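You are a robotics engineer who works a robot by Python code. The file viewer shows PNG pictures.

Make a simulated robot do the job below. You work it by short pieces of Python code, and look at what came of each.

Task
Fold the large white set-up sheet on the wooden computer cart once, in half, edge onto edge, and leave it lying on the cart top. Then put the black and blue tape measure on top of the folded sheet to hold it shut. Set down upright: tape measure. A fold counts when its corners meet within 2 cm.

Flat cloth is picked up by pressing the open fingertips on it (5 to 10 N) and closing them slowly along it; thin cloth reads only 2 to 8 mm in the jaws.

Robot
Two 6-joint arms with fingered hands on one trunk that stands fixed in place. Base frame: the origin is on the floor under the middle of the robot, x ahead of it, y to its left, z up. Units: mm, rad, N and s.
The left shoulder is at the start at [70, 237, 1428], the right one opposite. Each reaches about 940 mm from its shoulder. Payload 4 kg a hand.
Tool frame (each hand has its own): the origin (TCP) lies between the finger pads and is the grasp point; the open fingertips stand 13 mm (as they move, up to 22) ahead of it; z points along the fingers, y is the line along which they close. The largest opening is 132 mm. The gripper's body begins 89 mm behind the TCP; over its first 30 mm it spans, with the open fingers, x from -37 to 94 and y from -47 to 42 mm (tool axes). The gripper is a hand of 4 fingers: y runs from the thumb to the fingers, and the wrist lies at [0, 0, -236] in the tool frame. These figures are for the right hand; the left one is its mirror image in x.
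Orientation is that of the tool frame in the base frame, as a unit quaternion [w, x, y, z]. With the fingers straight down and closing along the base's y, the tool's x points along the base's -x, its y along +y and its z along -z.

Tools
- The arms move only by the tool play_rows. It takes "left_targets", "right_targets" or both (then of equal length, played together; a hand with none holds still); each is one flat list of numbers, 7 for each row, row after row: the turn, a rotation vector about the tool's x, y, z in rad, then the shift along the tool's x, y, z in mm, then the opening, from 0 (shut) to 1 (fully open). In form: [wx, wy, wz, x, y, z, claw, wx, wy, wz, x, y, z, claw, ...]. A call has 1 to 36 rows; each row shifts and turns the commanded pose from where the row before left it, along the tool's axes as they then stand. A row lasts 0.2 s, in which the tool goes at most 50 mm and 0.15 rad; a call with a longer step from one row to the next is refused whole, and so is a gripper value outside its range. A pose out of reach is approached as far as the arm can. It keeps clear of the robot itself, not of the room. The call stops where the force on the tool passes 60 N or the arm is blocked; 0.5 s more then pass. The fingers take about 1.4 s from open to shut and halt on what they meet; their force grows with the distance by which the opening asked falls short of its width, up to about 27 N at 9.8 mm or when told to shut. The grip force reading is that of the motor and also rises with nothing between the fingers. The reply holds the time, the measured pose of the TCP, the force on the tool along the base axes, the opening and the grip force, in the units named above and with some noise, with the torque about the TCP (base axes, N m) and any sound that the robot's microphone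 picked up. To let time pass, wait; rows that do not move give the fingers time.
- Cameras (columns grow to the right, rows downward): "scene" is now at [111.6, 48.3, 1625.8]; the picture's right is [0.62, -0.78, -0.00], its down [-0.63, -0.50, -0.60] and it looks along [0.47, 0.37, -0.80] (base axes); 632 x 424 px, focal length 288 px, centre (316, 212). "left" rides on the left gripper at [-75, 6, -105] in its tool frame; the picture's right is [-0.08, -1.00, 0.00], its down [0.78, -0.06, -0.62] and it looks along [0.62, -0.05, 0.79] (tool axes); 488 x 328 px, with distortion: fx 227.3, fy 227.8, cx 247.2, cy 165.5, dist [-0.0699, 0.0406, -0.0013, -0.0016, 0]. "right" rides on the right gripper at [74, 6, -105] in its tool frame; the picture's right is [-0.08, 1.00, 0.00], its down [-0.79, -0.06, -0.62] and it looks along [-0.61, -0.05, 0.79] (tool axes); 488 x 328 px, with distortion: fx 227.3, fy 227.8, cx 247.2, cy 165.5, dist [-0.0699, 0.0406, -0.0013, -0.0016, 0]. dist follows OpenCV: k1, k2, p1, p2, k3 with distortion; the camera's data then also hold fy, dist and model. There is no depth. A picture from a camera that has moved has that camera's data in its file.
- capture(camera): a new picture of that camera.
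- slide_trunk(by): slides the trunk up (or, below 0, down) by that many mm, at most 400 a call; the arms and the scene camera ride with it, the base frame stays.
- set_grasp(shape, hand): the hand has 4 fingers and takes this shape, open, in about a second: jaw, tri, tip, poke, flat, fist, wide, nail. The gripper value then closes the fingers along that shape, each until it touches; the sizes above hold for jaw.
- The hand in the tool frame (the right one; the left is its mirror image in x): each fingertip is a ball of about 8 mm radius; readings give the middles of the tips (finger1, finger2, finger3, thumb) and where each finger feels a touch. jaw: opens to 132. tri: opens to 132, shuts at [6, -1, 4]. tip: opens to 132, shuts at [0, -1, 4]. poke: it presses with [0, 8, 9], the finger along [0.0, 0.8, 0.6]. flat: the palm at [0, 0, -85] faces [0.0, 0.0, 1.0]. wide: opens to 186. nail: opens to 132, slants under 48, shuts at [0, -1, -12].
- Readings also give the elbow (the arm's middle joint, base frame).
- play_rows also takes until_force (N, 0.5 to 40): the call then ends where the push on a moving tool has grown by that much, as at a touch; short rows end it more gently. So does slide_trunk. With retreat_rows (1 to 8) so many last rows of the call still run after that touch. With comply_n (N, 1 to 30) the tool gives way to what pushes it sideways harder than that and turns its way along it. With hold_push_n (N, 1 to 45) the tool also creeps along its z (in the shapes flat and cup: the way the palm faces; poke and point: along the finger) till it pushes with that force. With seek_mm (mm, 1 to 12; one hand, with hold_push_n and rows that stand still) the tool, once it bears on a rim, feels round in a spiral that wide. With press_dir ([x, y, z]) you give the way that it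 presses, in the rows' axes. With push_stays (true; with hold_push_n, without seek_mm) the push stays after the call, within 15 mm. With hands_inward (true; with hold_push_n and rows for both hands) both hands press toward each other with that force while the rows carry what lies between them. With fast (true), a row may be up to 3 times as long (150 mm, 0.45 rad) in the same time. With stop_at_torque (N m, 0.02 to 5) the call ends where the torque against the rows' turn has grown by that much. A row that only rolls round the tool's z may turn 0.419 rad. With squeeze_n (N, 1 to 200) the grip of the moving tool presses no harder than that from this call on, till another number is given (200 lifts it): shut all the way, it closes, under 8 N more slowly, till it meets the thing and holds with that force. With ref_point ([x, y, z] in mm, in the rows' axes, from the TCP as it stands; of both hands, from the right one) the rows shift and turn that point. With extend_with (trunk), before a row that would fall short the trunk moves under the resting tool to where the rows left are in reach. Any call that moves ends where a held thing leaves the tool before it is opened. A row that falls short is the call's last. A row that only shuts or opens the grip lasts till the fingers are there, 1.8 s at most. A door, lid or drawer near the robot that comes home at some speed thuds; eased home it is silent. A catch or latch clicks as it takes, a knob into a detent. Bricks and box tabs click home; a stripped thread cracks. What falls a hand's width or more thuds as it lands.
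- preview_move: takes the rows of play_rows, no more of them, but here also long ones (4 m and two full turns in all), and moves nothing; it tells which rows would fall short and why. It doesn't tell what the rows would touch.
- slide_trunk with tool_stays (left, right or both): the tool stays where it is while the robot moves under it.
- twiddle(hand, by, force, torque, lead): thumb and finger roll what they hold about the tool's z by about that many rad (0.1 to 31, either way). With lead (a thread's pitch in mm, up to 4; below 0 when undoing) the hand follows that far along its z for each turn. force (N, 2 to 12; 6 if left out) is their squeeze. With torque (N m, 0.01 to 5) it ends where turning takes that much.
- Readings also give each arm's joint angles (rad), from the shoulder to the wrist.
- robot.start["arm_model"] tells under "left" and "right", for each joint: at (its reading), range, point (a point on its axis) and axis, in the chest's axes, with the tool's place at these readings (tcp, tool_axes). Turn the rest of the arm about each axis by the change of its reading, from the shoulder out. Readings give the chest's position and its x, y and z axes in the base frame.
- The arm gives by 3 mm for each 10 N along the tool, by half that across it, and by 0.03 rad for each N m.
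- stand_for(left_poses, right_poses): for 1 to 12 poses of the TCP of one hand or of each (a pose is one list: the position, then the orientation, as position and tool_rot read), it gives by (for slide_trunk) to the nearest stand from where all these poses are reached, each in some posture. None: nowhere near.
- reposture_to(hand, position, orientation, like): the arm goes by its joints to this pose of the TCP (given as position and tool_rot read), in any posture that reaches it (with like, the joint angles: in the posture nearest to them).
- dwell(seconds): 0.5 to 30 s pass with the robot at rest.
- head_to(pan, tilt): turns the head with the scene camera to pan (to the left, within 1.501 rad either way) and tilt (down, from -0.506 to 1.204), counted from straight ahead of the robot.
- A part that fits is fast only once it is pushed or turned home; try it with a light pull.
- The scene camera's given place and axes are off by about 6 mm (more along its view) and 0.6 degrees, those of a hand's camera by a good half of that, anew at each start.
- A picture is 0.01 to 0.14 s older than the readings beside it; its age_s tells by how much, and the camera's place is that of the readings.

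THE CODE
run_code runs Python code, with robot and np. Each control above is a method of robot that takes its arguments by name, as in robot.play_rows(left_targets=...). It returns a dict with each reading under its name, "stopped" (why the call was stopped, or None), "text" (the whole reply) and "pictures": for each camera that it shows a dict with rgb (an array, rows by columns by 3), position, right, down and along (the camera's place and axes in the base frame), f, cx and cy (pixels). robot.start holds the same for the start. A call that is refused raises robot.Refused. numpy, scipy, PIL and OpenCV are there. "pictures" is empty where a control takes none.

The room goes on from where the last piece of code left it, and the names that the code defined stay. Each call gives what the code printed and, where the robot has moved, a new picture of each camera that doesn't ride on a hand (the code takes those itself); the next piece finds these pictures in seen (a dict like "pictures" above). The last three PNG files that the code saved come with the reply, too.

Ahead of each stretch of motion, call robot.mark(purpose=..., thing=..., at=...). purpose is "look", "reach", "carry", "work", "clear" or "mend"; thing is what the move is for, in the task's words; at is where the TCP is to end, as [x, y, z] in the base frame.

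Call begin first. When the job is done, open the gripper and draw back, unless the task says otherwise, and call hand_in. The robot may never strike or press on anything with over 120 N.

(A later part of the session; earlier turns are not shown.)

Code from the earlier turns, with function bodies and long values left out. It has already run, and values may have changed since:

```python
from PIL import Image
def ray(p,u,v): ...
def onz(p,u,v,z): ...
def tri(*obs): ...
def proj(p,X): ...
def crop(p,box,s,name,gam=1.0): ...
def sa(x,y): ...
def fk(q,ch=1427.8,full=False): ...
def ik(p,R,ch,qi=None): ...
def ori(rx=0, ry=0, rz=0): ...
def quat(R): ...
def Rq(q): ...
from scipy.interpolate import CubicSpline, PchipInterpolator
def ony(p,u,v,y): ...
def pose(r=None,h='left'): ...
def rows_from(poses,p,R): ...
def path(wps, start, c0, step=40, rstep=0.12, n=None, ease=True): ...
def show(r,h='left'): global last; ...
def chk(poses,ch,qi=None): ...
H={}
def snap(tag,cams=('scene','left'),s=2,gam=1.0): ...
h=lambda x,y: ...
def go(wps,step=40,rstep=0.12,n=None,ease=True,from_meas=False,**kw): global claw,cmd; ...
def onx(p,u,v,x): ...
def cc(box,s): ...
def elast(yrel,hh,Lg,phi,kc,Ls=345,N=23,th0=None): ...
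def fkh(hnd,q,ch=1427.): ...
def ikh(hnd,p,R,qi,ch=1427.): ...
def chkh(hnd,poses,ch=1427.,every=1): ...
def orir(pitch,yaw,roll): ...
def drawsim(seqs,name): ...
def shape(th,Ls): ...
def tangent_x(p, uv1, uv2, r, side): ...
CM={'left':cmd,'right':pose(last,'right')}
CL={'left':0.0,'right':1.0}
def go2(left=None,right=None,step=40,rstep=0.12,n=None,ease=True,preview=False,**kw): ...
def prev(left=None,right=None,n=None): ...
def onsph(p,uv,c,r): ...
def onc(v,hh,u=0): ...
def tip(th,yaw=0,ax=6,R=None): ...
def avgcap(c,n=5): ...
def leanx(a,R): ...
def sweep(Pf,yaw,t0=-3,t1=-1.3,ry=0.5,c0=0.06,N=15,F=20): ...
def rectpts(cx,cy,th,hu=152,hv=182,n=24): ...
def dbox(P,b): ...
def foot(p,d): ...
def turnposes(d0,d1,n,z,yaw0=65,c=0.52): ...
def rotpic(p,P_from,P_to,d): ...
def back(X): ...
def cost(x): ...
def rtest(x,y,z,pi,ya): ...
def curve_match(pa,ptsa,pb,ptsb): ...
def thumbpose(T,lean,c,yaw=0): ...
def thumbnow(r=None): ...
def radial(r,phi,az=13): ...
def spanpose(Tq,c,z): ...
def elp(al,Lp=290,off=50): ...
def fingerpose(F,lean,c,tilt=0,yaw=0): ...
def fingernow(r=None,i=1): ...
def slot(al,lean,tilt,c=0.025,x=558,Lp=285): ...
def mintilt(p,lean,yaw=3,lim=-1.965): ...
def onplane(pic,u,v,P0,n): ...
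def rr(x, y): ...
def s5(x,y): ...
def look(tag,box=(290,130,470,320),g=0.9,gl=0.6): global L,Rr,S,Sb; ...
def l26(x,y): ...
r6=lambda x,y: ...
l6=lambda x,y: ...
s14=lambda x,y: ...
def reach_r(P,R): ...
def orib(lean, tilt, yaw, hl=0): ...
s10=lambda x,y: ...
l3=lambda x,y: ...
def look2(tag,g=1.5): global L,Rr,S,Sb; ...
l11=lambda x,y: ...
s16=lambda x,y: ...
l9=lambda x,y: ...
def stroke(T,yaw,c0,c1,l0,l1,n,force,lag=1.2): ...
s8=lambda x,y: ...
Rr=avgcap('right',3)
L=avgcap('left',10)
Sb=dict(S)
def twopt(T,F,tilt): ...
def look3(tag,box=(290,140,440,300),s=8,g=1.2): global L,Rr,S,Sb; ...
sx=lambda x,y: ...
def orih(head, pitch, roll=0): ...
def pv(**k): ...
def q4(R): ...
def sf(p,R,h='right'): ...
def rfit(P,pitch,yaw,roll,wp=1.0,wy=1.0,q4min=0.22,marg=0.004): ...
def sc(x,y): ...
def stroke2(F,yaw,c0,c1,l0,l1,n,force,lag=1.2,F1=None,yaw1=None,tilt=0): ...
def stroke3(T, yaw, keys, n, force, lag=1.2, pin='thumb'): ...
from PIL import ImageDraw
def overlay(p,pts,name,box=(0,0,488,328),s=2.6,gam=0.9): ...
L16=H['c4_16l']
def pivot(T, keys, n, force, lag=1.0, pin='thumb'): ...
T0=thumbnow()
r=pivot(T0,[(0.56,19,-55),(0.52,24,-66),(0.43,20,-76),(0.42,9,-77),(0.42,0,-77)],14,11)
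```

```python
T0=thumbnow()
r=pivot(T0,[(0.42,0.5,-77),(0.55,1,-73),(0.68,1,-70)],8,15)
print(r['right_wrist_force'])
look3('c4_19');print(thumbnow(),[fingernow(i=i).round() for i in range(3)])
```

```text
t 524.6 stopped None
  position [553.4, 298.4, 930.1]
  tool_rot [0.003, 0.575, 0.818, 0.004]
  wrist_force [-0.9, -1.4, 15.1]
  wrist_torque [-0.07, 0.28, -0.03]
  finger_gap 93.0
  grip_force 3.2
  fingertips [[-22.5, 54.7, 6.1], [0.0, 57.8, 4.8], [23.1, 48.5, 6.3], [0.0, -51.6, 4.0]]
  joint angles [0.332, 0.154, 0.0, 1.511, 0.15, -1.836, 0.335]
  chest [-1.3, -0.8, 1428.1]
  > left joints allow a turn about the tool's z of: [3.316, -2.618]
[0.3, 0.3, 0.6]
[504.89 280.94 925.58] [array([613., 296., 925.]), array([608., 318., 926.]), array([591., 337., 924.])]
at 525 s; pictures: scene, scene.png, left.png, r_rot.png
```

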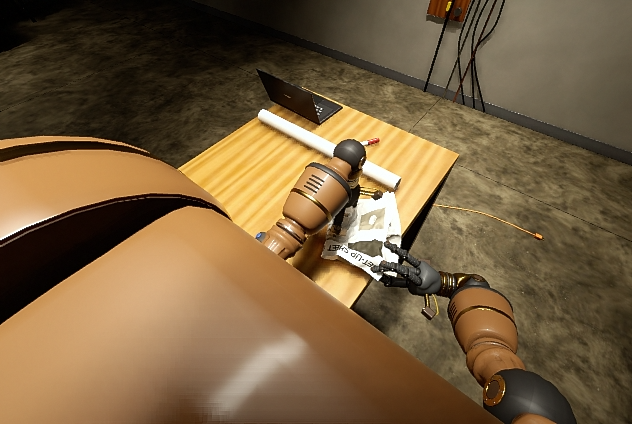

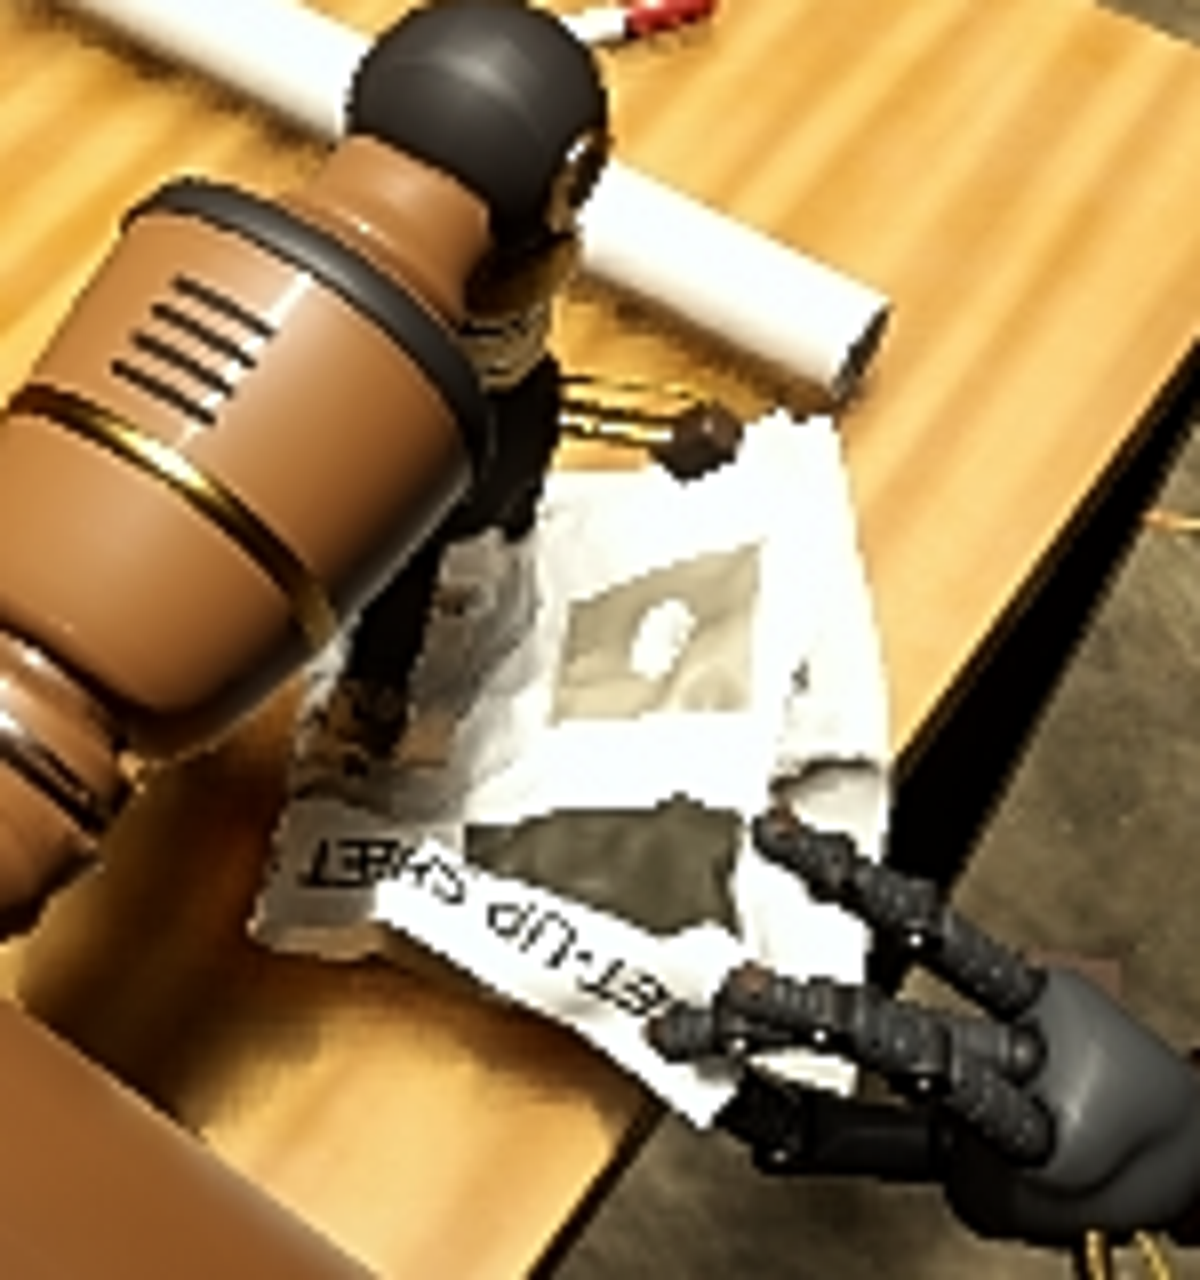

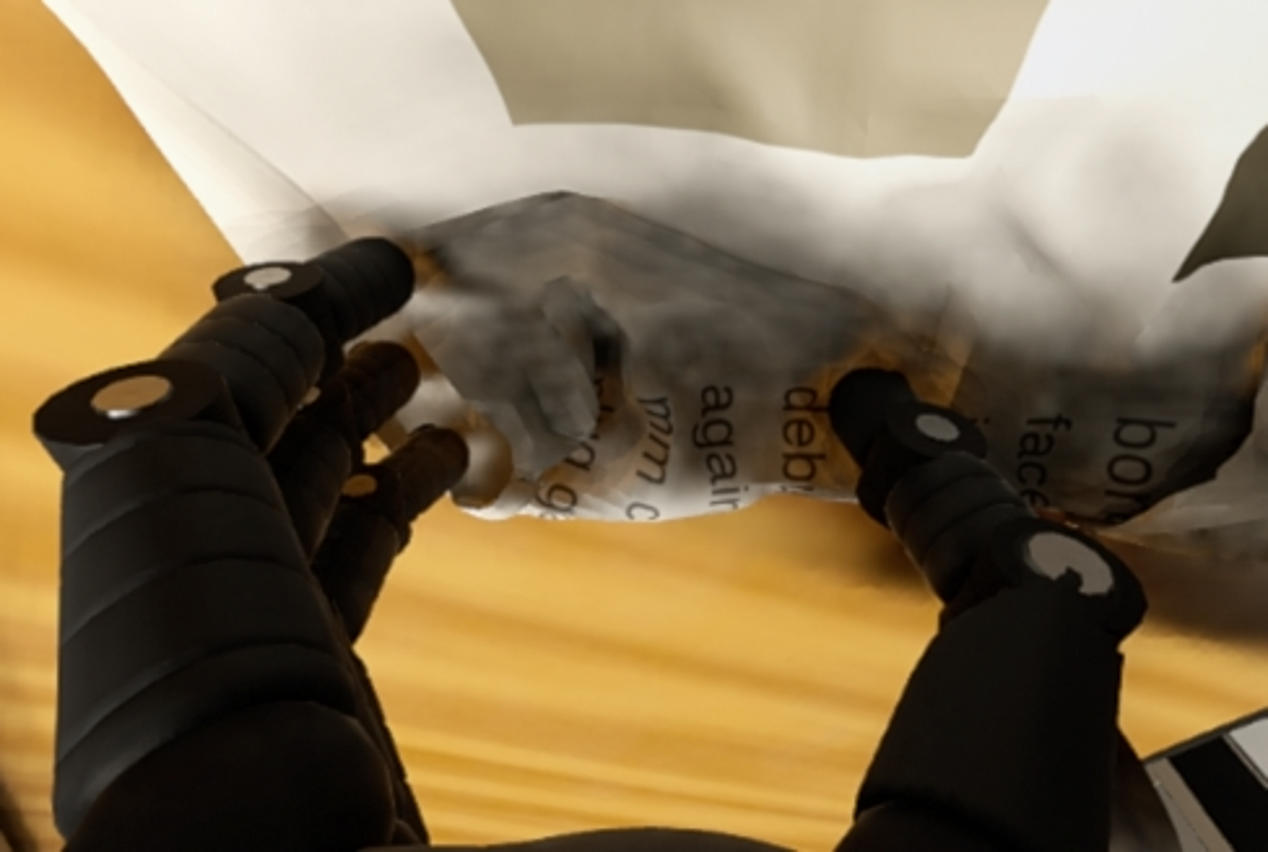

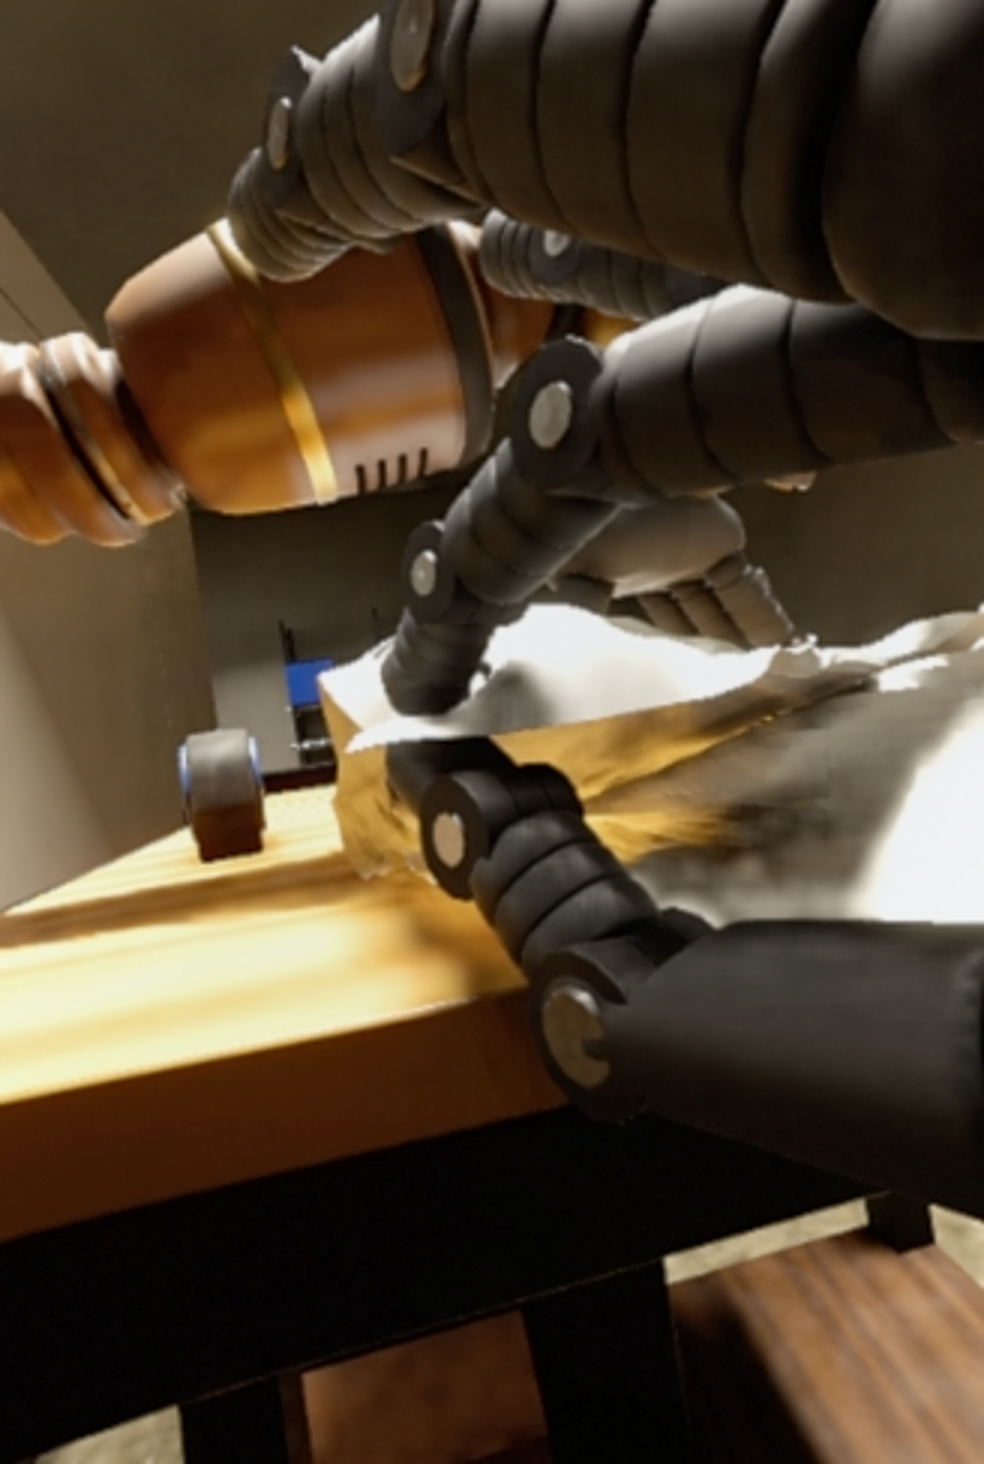

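```python
P0,R0=CM['right']
Wr=[(P0+[1,-1,3],R0,0.2),(P0+[4,-8,5],R0,0.38),(P0+[16,-35,4],orir(-3,26,-88),0.42),(np.array([478,48,950.]),orir(4,20,-90),0.36)]
t=pv(right=Wr,n=14);print(t)
if t=='OK':
    robot.mark(purpose='clear',thing='set-up sheet',at=[478,48,950])
    r=go2(right=Wr[:1],n=3,ease=False)
    r=go2(right=Wr[1:],n=9)
    look3('c4_20')
```

```text
OK
t 526.1 stopped None
  position [441.5, 122.2, 972.0]
  tool_rot [-0.196, -0.154, 0.656, 0.712]
  wrist_force [0.0, -0.3, 0.0]
  wrist_torque [0.01, 0.05, -0.03]
  finger_gap 25.5
  grip_force 0.1
  fingertips [[23.2, 102.2, -12.4], [0.3, 21.2, 5.4], [-22.7, 101.6, -11.7], [-0.1, -21.3, 4.4]]
  joint angles [0.59, -0.225, 0.0, 0.403, 1.295, -1.836, -2.082]
  chest [-1.4, -0.8, 1428.1]
  > right joints allow a turn about the tool's z of: [5.061, -0.873]
t 528.4 stopped None
  position [476.5, 48.5, 950.3]
  tool_rot [-0.123, -0.127, 0.72, 0.671]
  wrist_force [0.1, 0.0, -0.2]
  wrist_torque [-0.03, -0.03, 0.01]
  finger_gap 46.9
  grip_force 0.0
  fingertips [[23.2, 102.2, -12.4], [-0.2, 32.0, 4.8], [-23.5, 101.8, -11.2], [-0.5, -32.9, 4.2]]
  joint angles [0.45, -0.101, 0.0, 0.747, 1.304, -1.799, -1.962]
  chest [-1.1, -0.8, 1428.1]
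  > right joints allow a turn about the tool's z of: [4.887, -1.047]
at 528 s; pictures: scene, scene.png, left.png, r_rot.png
```

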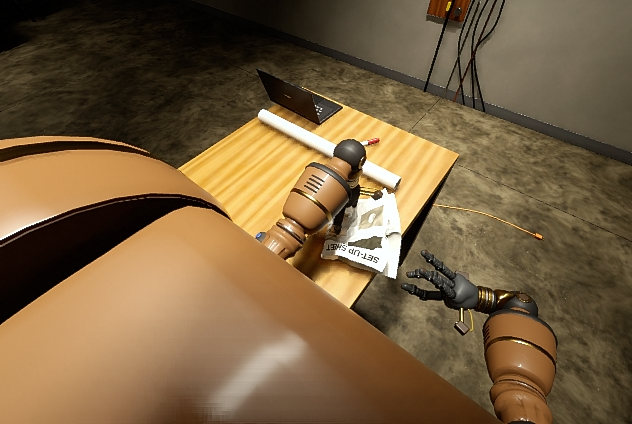

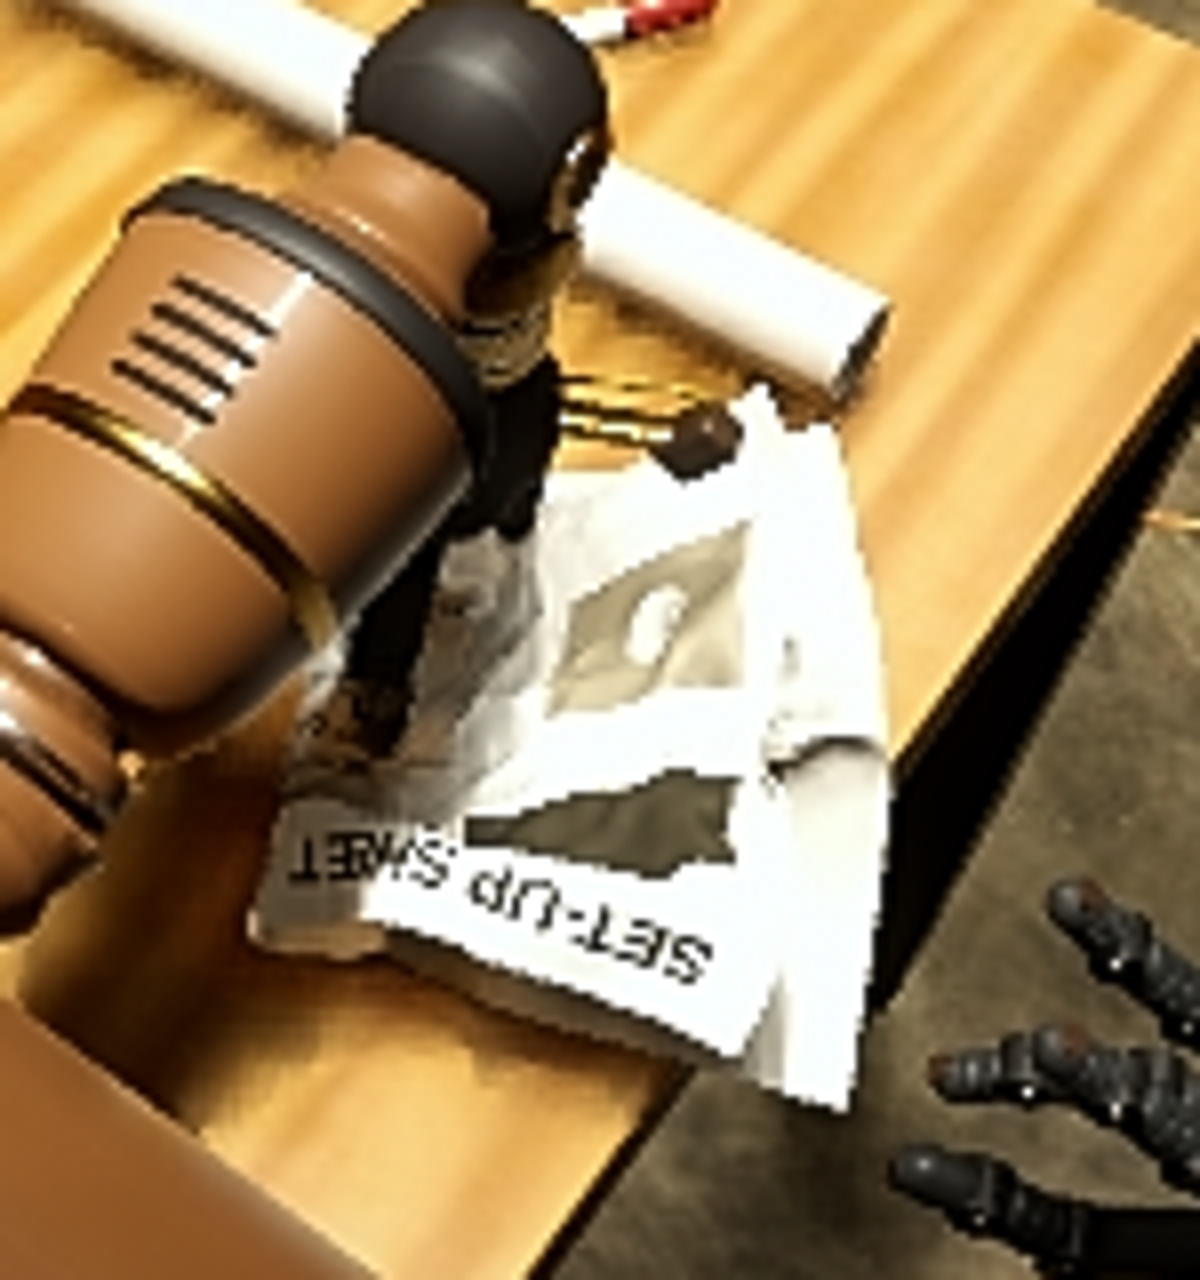

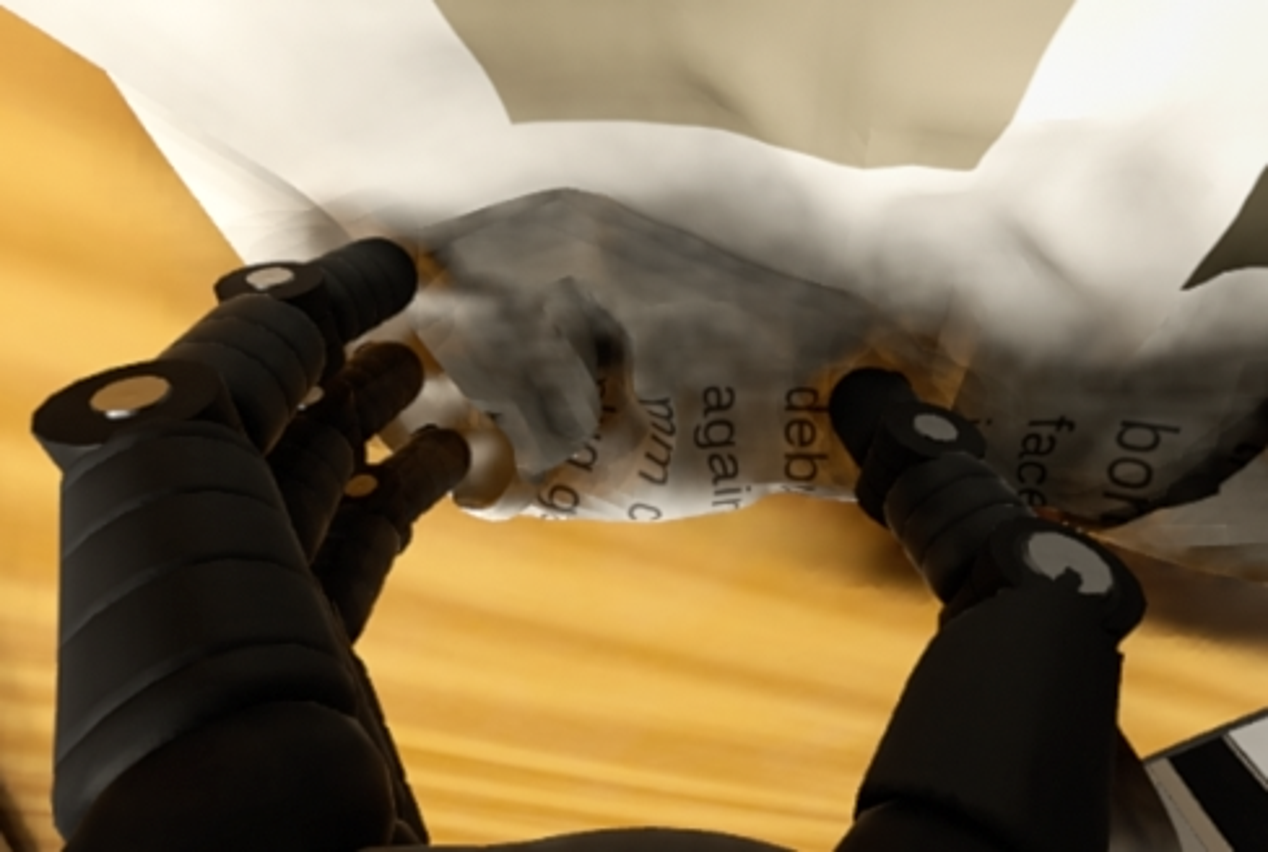

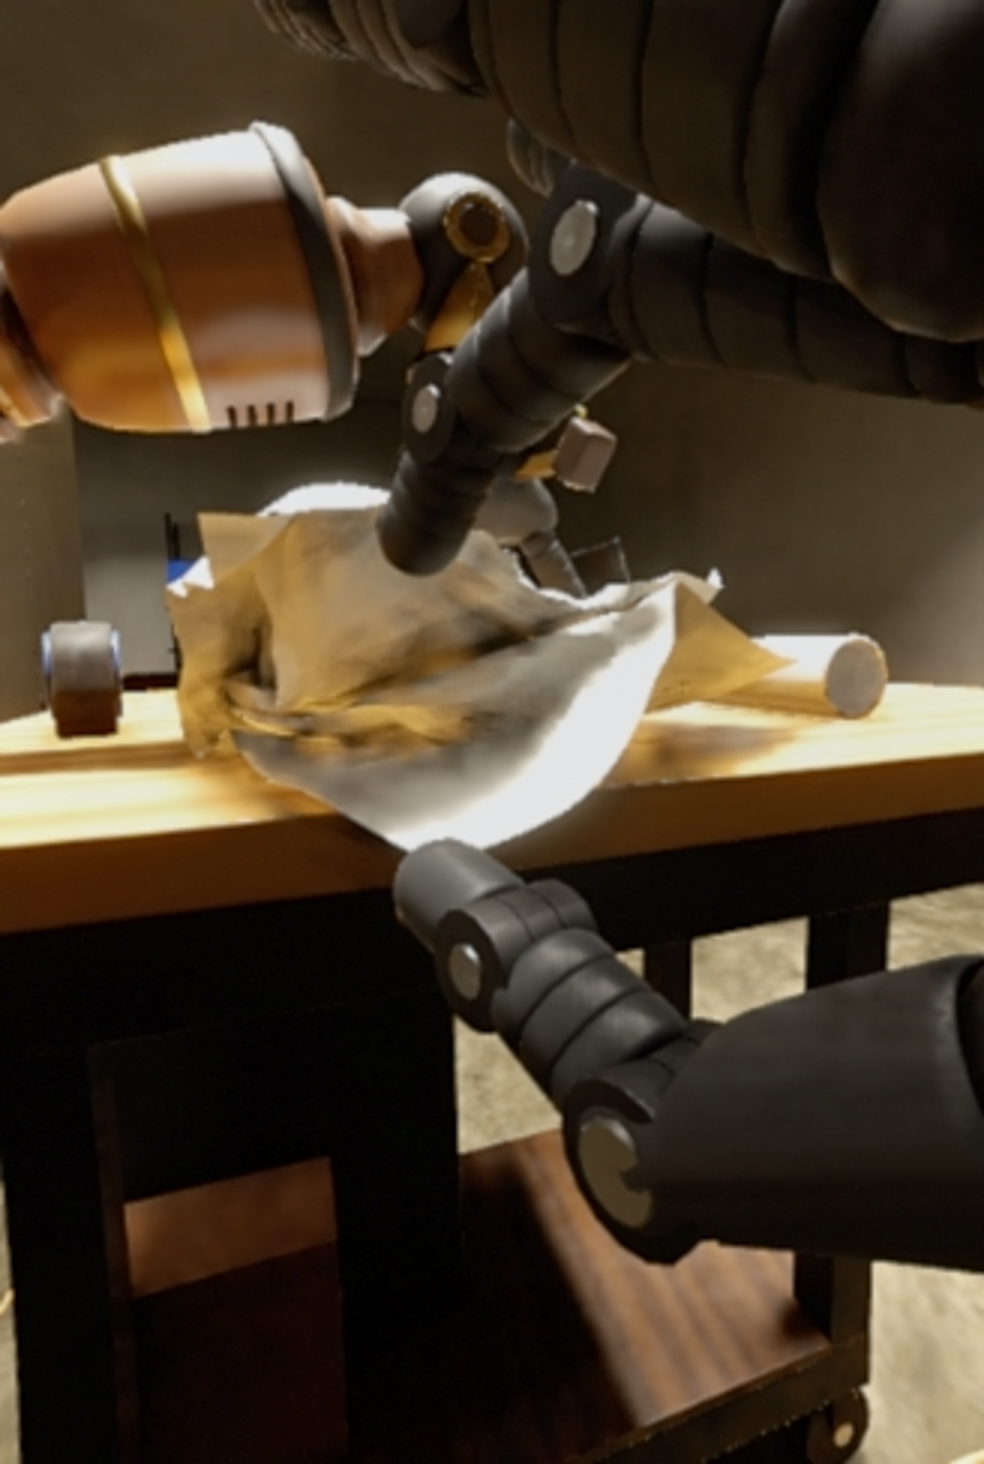

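```python
for nm,a,b in [('Anear',(200,514),(742,1057)),('Bnear',(412,858),(850,1112)),('crest',(675,585),(886,755)),('Bfar',(793,661),(832,425)),('Afar',(718,570),(760,383))]:
    print(nm,tri((Rr,*rr(*a)),(Sb,*sc(*b))))
print('B edge');curve_match(Sb,[sc(*p) for p in [(856,1060),(866,1000),(876,930),(885,860),(890,800)]],Rr,[rr(*p) for p in [(412,858),(490,848),(550,820),(605,780),(640,715),(672,645),(675,585)]])
print('near edge');curve_match(Sb,[sc(*p) for p in [(800,1095),(740,1078),(640,1055),(540,1025),(440,985)]],Rr,[rr(*p) for p in [(412,858),(340,812),(280,780),(250,755),(230,730)]])
```

```text
Anear (array([428.76, 105.46, 999.8 ]), [np.float64(1.7698154700999156), np.float64(1.7698154700999142)])
Bnear (array([473.96,  75.95, 918.54]), [np.float64(3.6420657889490555), np.float64(3.6420657889489516)])
crest (array([566.89, 123.69, 982.43]), [np.float64(3.6713362726060437), np.float64(3.6713362726060628)])
Bfar (array([703.74, 217.68, 954.44]), [np.float64(0.017106888106116113), np.float64(0.017106888106071246)])
Afar (array([ 665.44,  234.61, 1002.07]), [np.float64(2.4111929757997195), np.float64(2.411192975799793)])
B edge
[497.  84. 916.] 0.2 19
[516.  91. 921.] 0.1 34
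[536. 101. 931.] 0.3 49
[551. 110. 946.] 0.1 62
[564. 119. 960.] 0.2 71
near edge
[475.  92. 912.] 1.3 0
[470. 111. 911.] 0.1 5
[452. 140. 919.] 0.0 21
[439. 172. 924.] 0.1 35
[425. 204. 935.] 0.0 59
at 528 s; pictures: none, as the robot has not moved
```

```python
G=np.array([490,100,916.]);Rg=orir(3,17,-90)
Wr=[(np.array([494,52,925.]),orir(3,16,-90),0.3),(np.array([498,72,917.]),orir(3,15,-90),0.3),(G,Rg,0.28)]
t=pv(right=Wr+[((460,86,918),orir(4,29,-90),0.0)],n=16);print(t, rfit((460,86,918),4,28,-90))
if t=='OK':
    robot.mark(purpose='reach',thing='set-up sheet',at=[490,100,916])
    r=go2(right=Wr,n=9)
    look3('c4_21')
```

```text
16 rows: right hand would fall short: row 8 (row 8: the arm is stretched; short by 10.0 mm and 0.017 rad; the last pose is in reach with the trunk moved by -50.0 mm; with extend_with the robot looks for a place from which the rows (array([ 5.3, 26. ]), array([ 0.68, -0.16,  0.  ,  0.22,  1.18, -1.71, -2.26]), np.float64(0.0), array([0., 0., 0., 0.]))
at 528 s; pictures: scene
```

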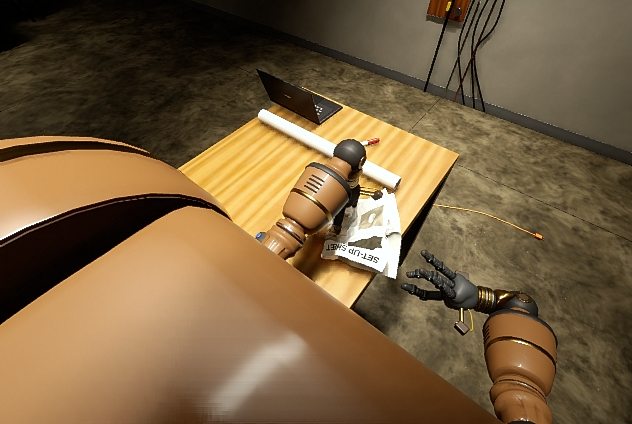

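```python
G=np.array([490,100,916.]);Rg=orir(5,12,-90)
Wr=[(np.array([490,52,926.]),orir(5,13,-90),0.3),(np.array([495,72,918.]),orir(5,11,-90),0.3),(G,Rg,0.28)]
t=pv(right=Wr+[((460,86,918),orir(5,21,-90),0.0)],n=16);print(t)
if t=='OK':
    robot.mark(purpose='reach',thing='set-up sheet',at=[490,100,916])
    r=go2(right=Wr,n=9)
    look3('c4_21')
```

```text
OK
t 530.7 stopped None
  position [487.8, 100.2, 916.0]
  tool_rot [-0.072, -0.078, 0.733, 0.672]
  wrist_force [-1.0, -0.2, -0.2]
  wrist_torque [0.01, 0.02, -0.02]
  finger_gap 38.1
  grip_force 0.1
  fingertips [[22.4, 100.5, -10.2], [1.1, 27.1, 5.5], [-23.5, 103.5, -12.2], [0.0, -28.1, 4.3]]
  joint angles [0.464, -0.162, 0.0, 0.604, 1.3, -1.583, -2.063]
  chest [-1.2, -0.9, 1428.1]
  > right joints allow a turn about the tool's z of: [5.061, -0.873]
at 531 s; pictures: scene, scene.png, left.png, r_rot.png
```

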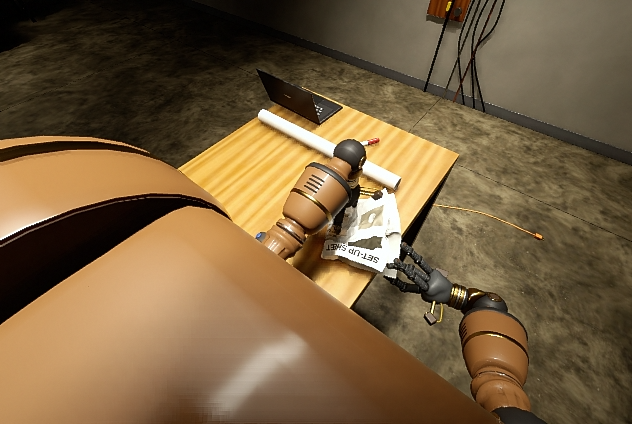

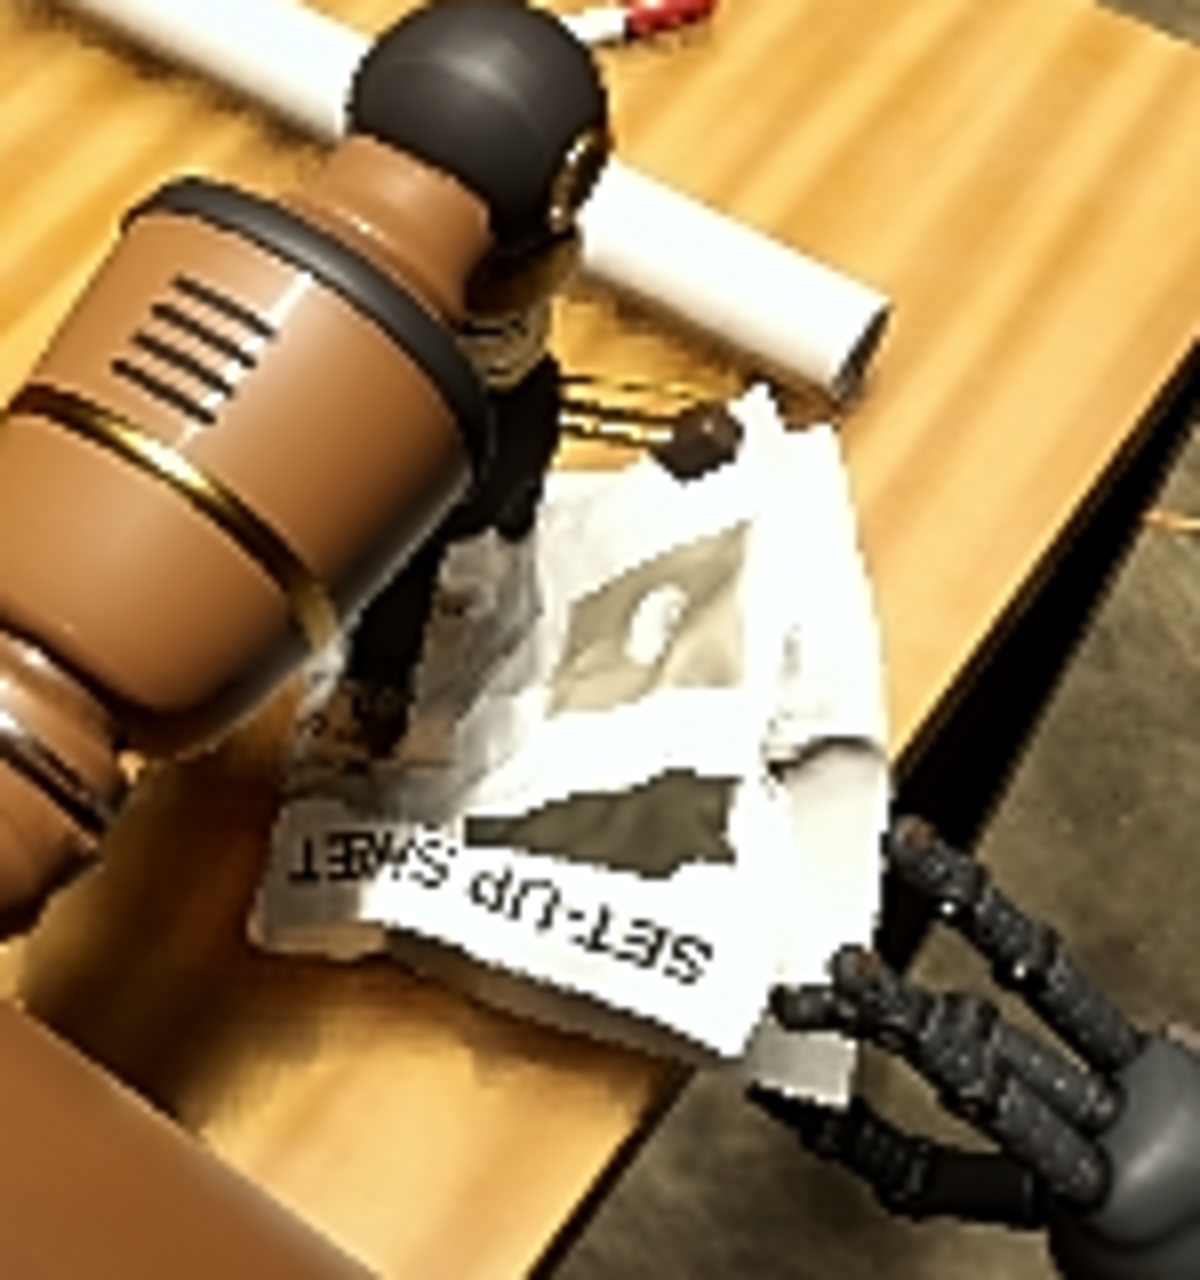

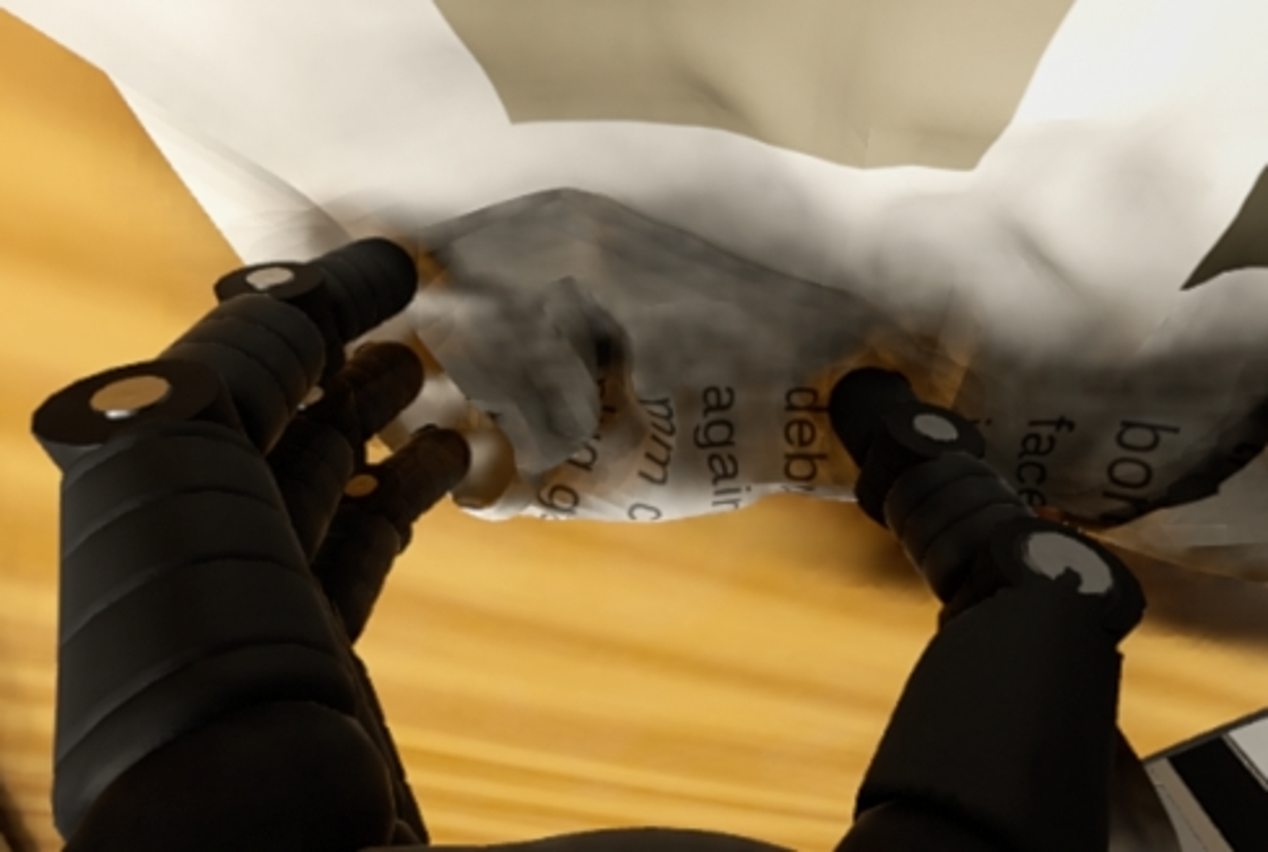

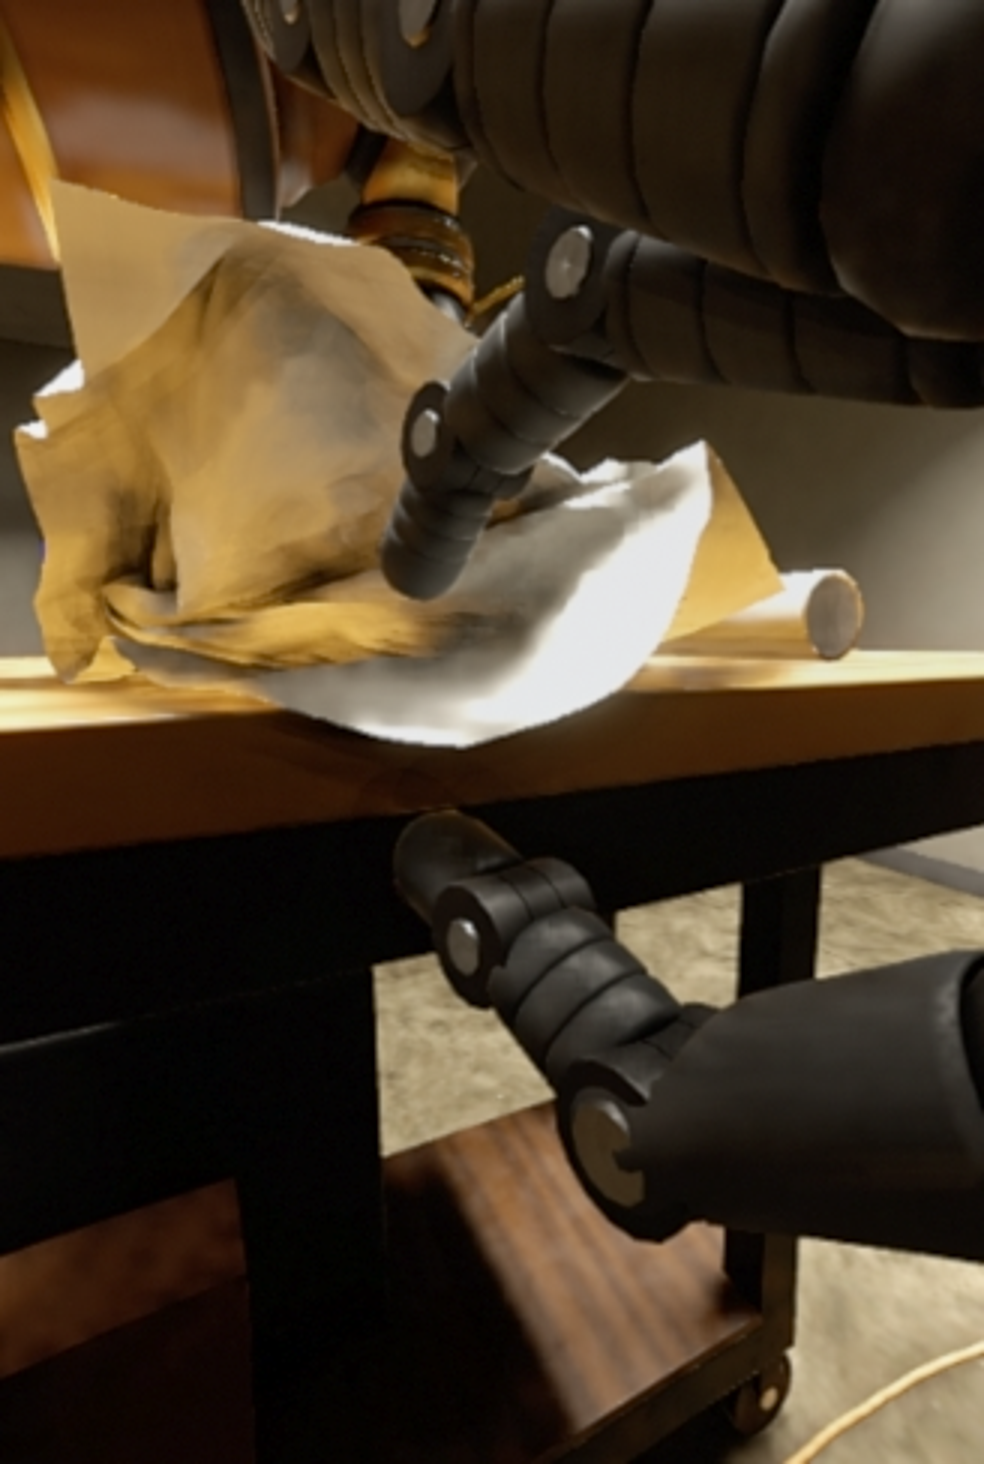

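```python
print(tri((Rr,*rr(465,747)),(Sb,*sc(850,1112))),tri((Rr,*rr(465,747)),(H['c4_20r'],*rr(412,858))))
G=np.array([495,101,915.]);Rg=orir(5,11,-90)
r=go2(right=[(G,Rg,0.14),(G,Rg,0.0)],n=4,ease=False,squeeze_n=14)
r=robot.play_rows(right_targets=[0,0,0,0,0,0,0]*2);show(r,'right')
robot.mark(purpose='work',thing='set-up sheet',at=[464,90,917])
r=go2(right=[((464,90,917),orir(5,19,-90),0.0)],n=8,until_force=4)
show(r,'left')
look3('c4_22')
```

```text
(array([479.28,  76.49, 914.03]), [np.float64(1.0779068808625132), np.float64(1.0779068808624304)]) (array([469.59,  60.69, 918.92]), [np.float64(3.011127701106952), np.float64(3.011127701107168)])
t 532.0 stopped None
  position [496.2, 100.3, 915.8]
  tool_rot [-0.066, -0.072, 0.733, 0.673]
  wrist_force [0.5, -0.1, -0.1]
  wrist_torque [0.0, -0.03, -0.01]
  finger_gap 11.4
  grip_force 0.1
  fingertips [[22.7, 101.6, -12.6], [-0.1, 13.8, 5.4], [-23.5, 103.5, -12.2], [0.3, -16.3, 2.8]]
  joint angles [0.478, -0.162, 0.0, 0.579, 1.311, -1.566, -2.075]
  chest [-1.2, -0.8, 1428.1]
  > right joints allow a turn about the tool's z of: [5.061, -0.873]
t 533.1 stopped None
  position [495.7, 100.2, 915.9]
  tool_rot [-0.065, -0.072, 0.733, 0.673]
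  wrist_force [-0.5, -0.4, 1.6]
  wrist_torque [-0.03, 0.03, 0.0]
  finger_gap 0.0
  grip_force 14.8
  fingertips [[23.6, 98.0, -8.8], [-0.2, 5.4, 6.6], [-23.5, 98.9, -9.4], [-0.3, -8.2, 3.8]]
  joint angles [0.475, -0.162, 0.0, 0.583, 1.311, -1.566, -2.073]
  chest [-1.1, -0.8, 1428.1]
  > right joints allow a turn about the tool's z of: [5.061, -0.873]
t 535.4 stopped None
  position [464.0, 87.0, 917.3]
  tool_rot [-0.115, -0.12, 0.728, 0.665]
  wrist_force [1.1, 0.2, 0.9]
  wrist_torque [-0.03, -0.05, -0.05]
  finger_gap 0.0
  grip_force 14.1
  fingertips [[23.4, 83.6, 1.3], [0.1, 7.1, 8.1], [-23.0, 77.6, 2.7], [-0.1, -6.4, 3.5]]
  joint angles [0.464, -0.159, 0.0, 0.611, 1.243, -1.693, -2.066]
  chest [-1.1, -0.7, 1428.1]
  > right joints allow a turn about the tool's z of: [5.061, -0.873]
t 535.4 stopped None
  position [553.7, 298.5, 929.6]
  tool_rot [0.004, 0.576, 0.817, 0.003]
  wrist_force [0.8, -1.0, 13.6]
  wrist_torque [-0.08, 0.29, -0.02]
  finger_gap 87.5
  grip_force 0.8
  fingertips [[-23.0, 53.1, 4.2], [0.0, 56.6, 4.6], [23.4, 47.6, 4.7], [0.0, -52.0, 3.8]]
  joint angles [0.332, 0.154, 0.0, 1.51, 0.148, -1.834, 0.335]
  chest [-1.1, -0.7, 1428.1]
  > right joints allow a turn about the tool's z of: [5.061, -0.873]
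at 536 s; pictures: scene, scene.png, left.png, r_rot.png
```

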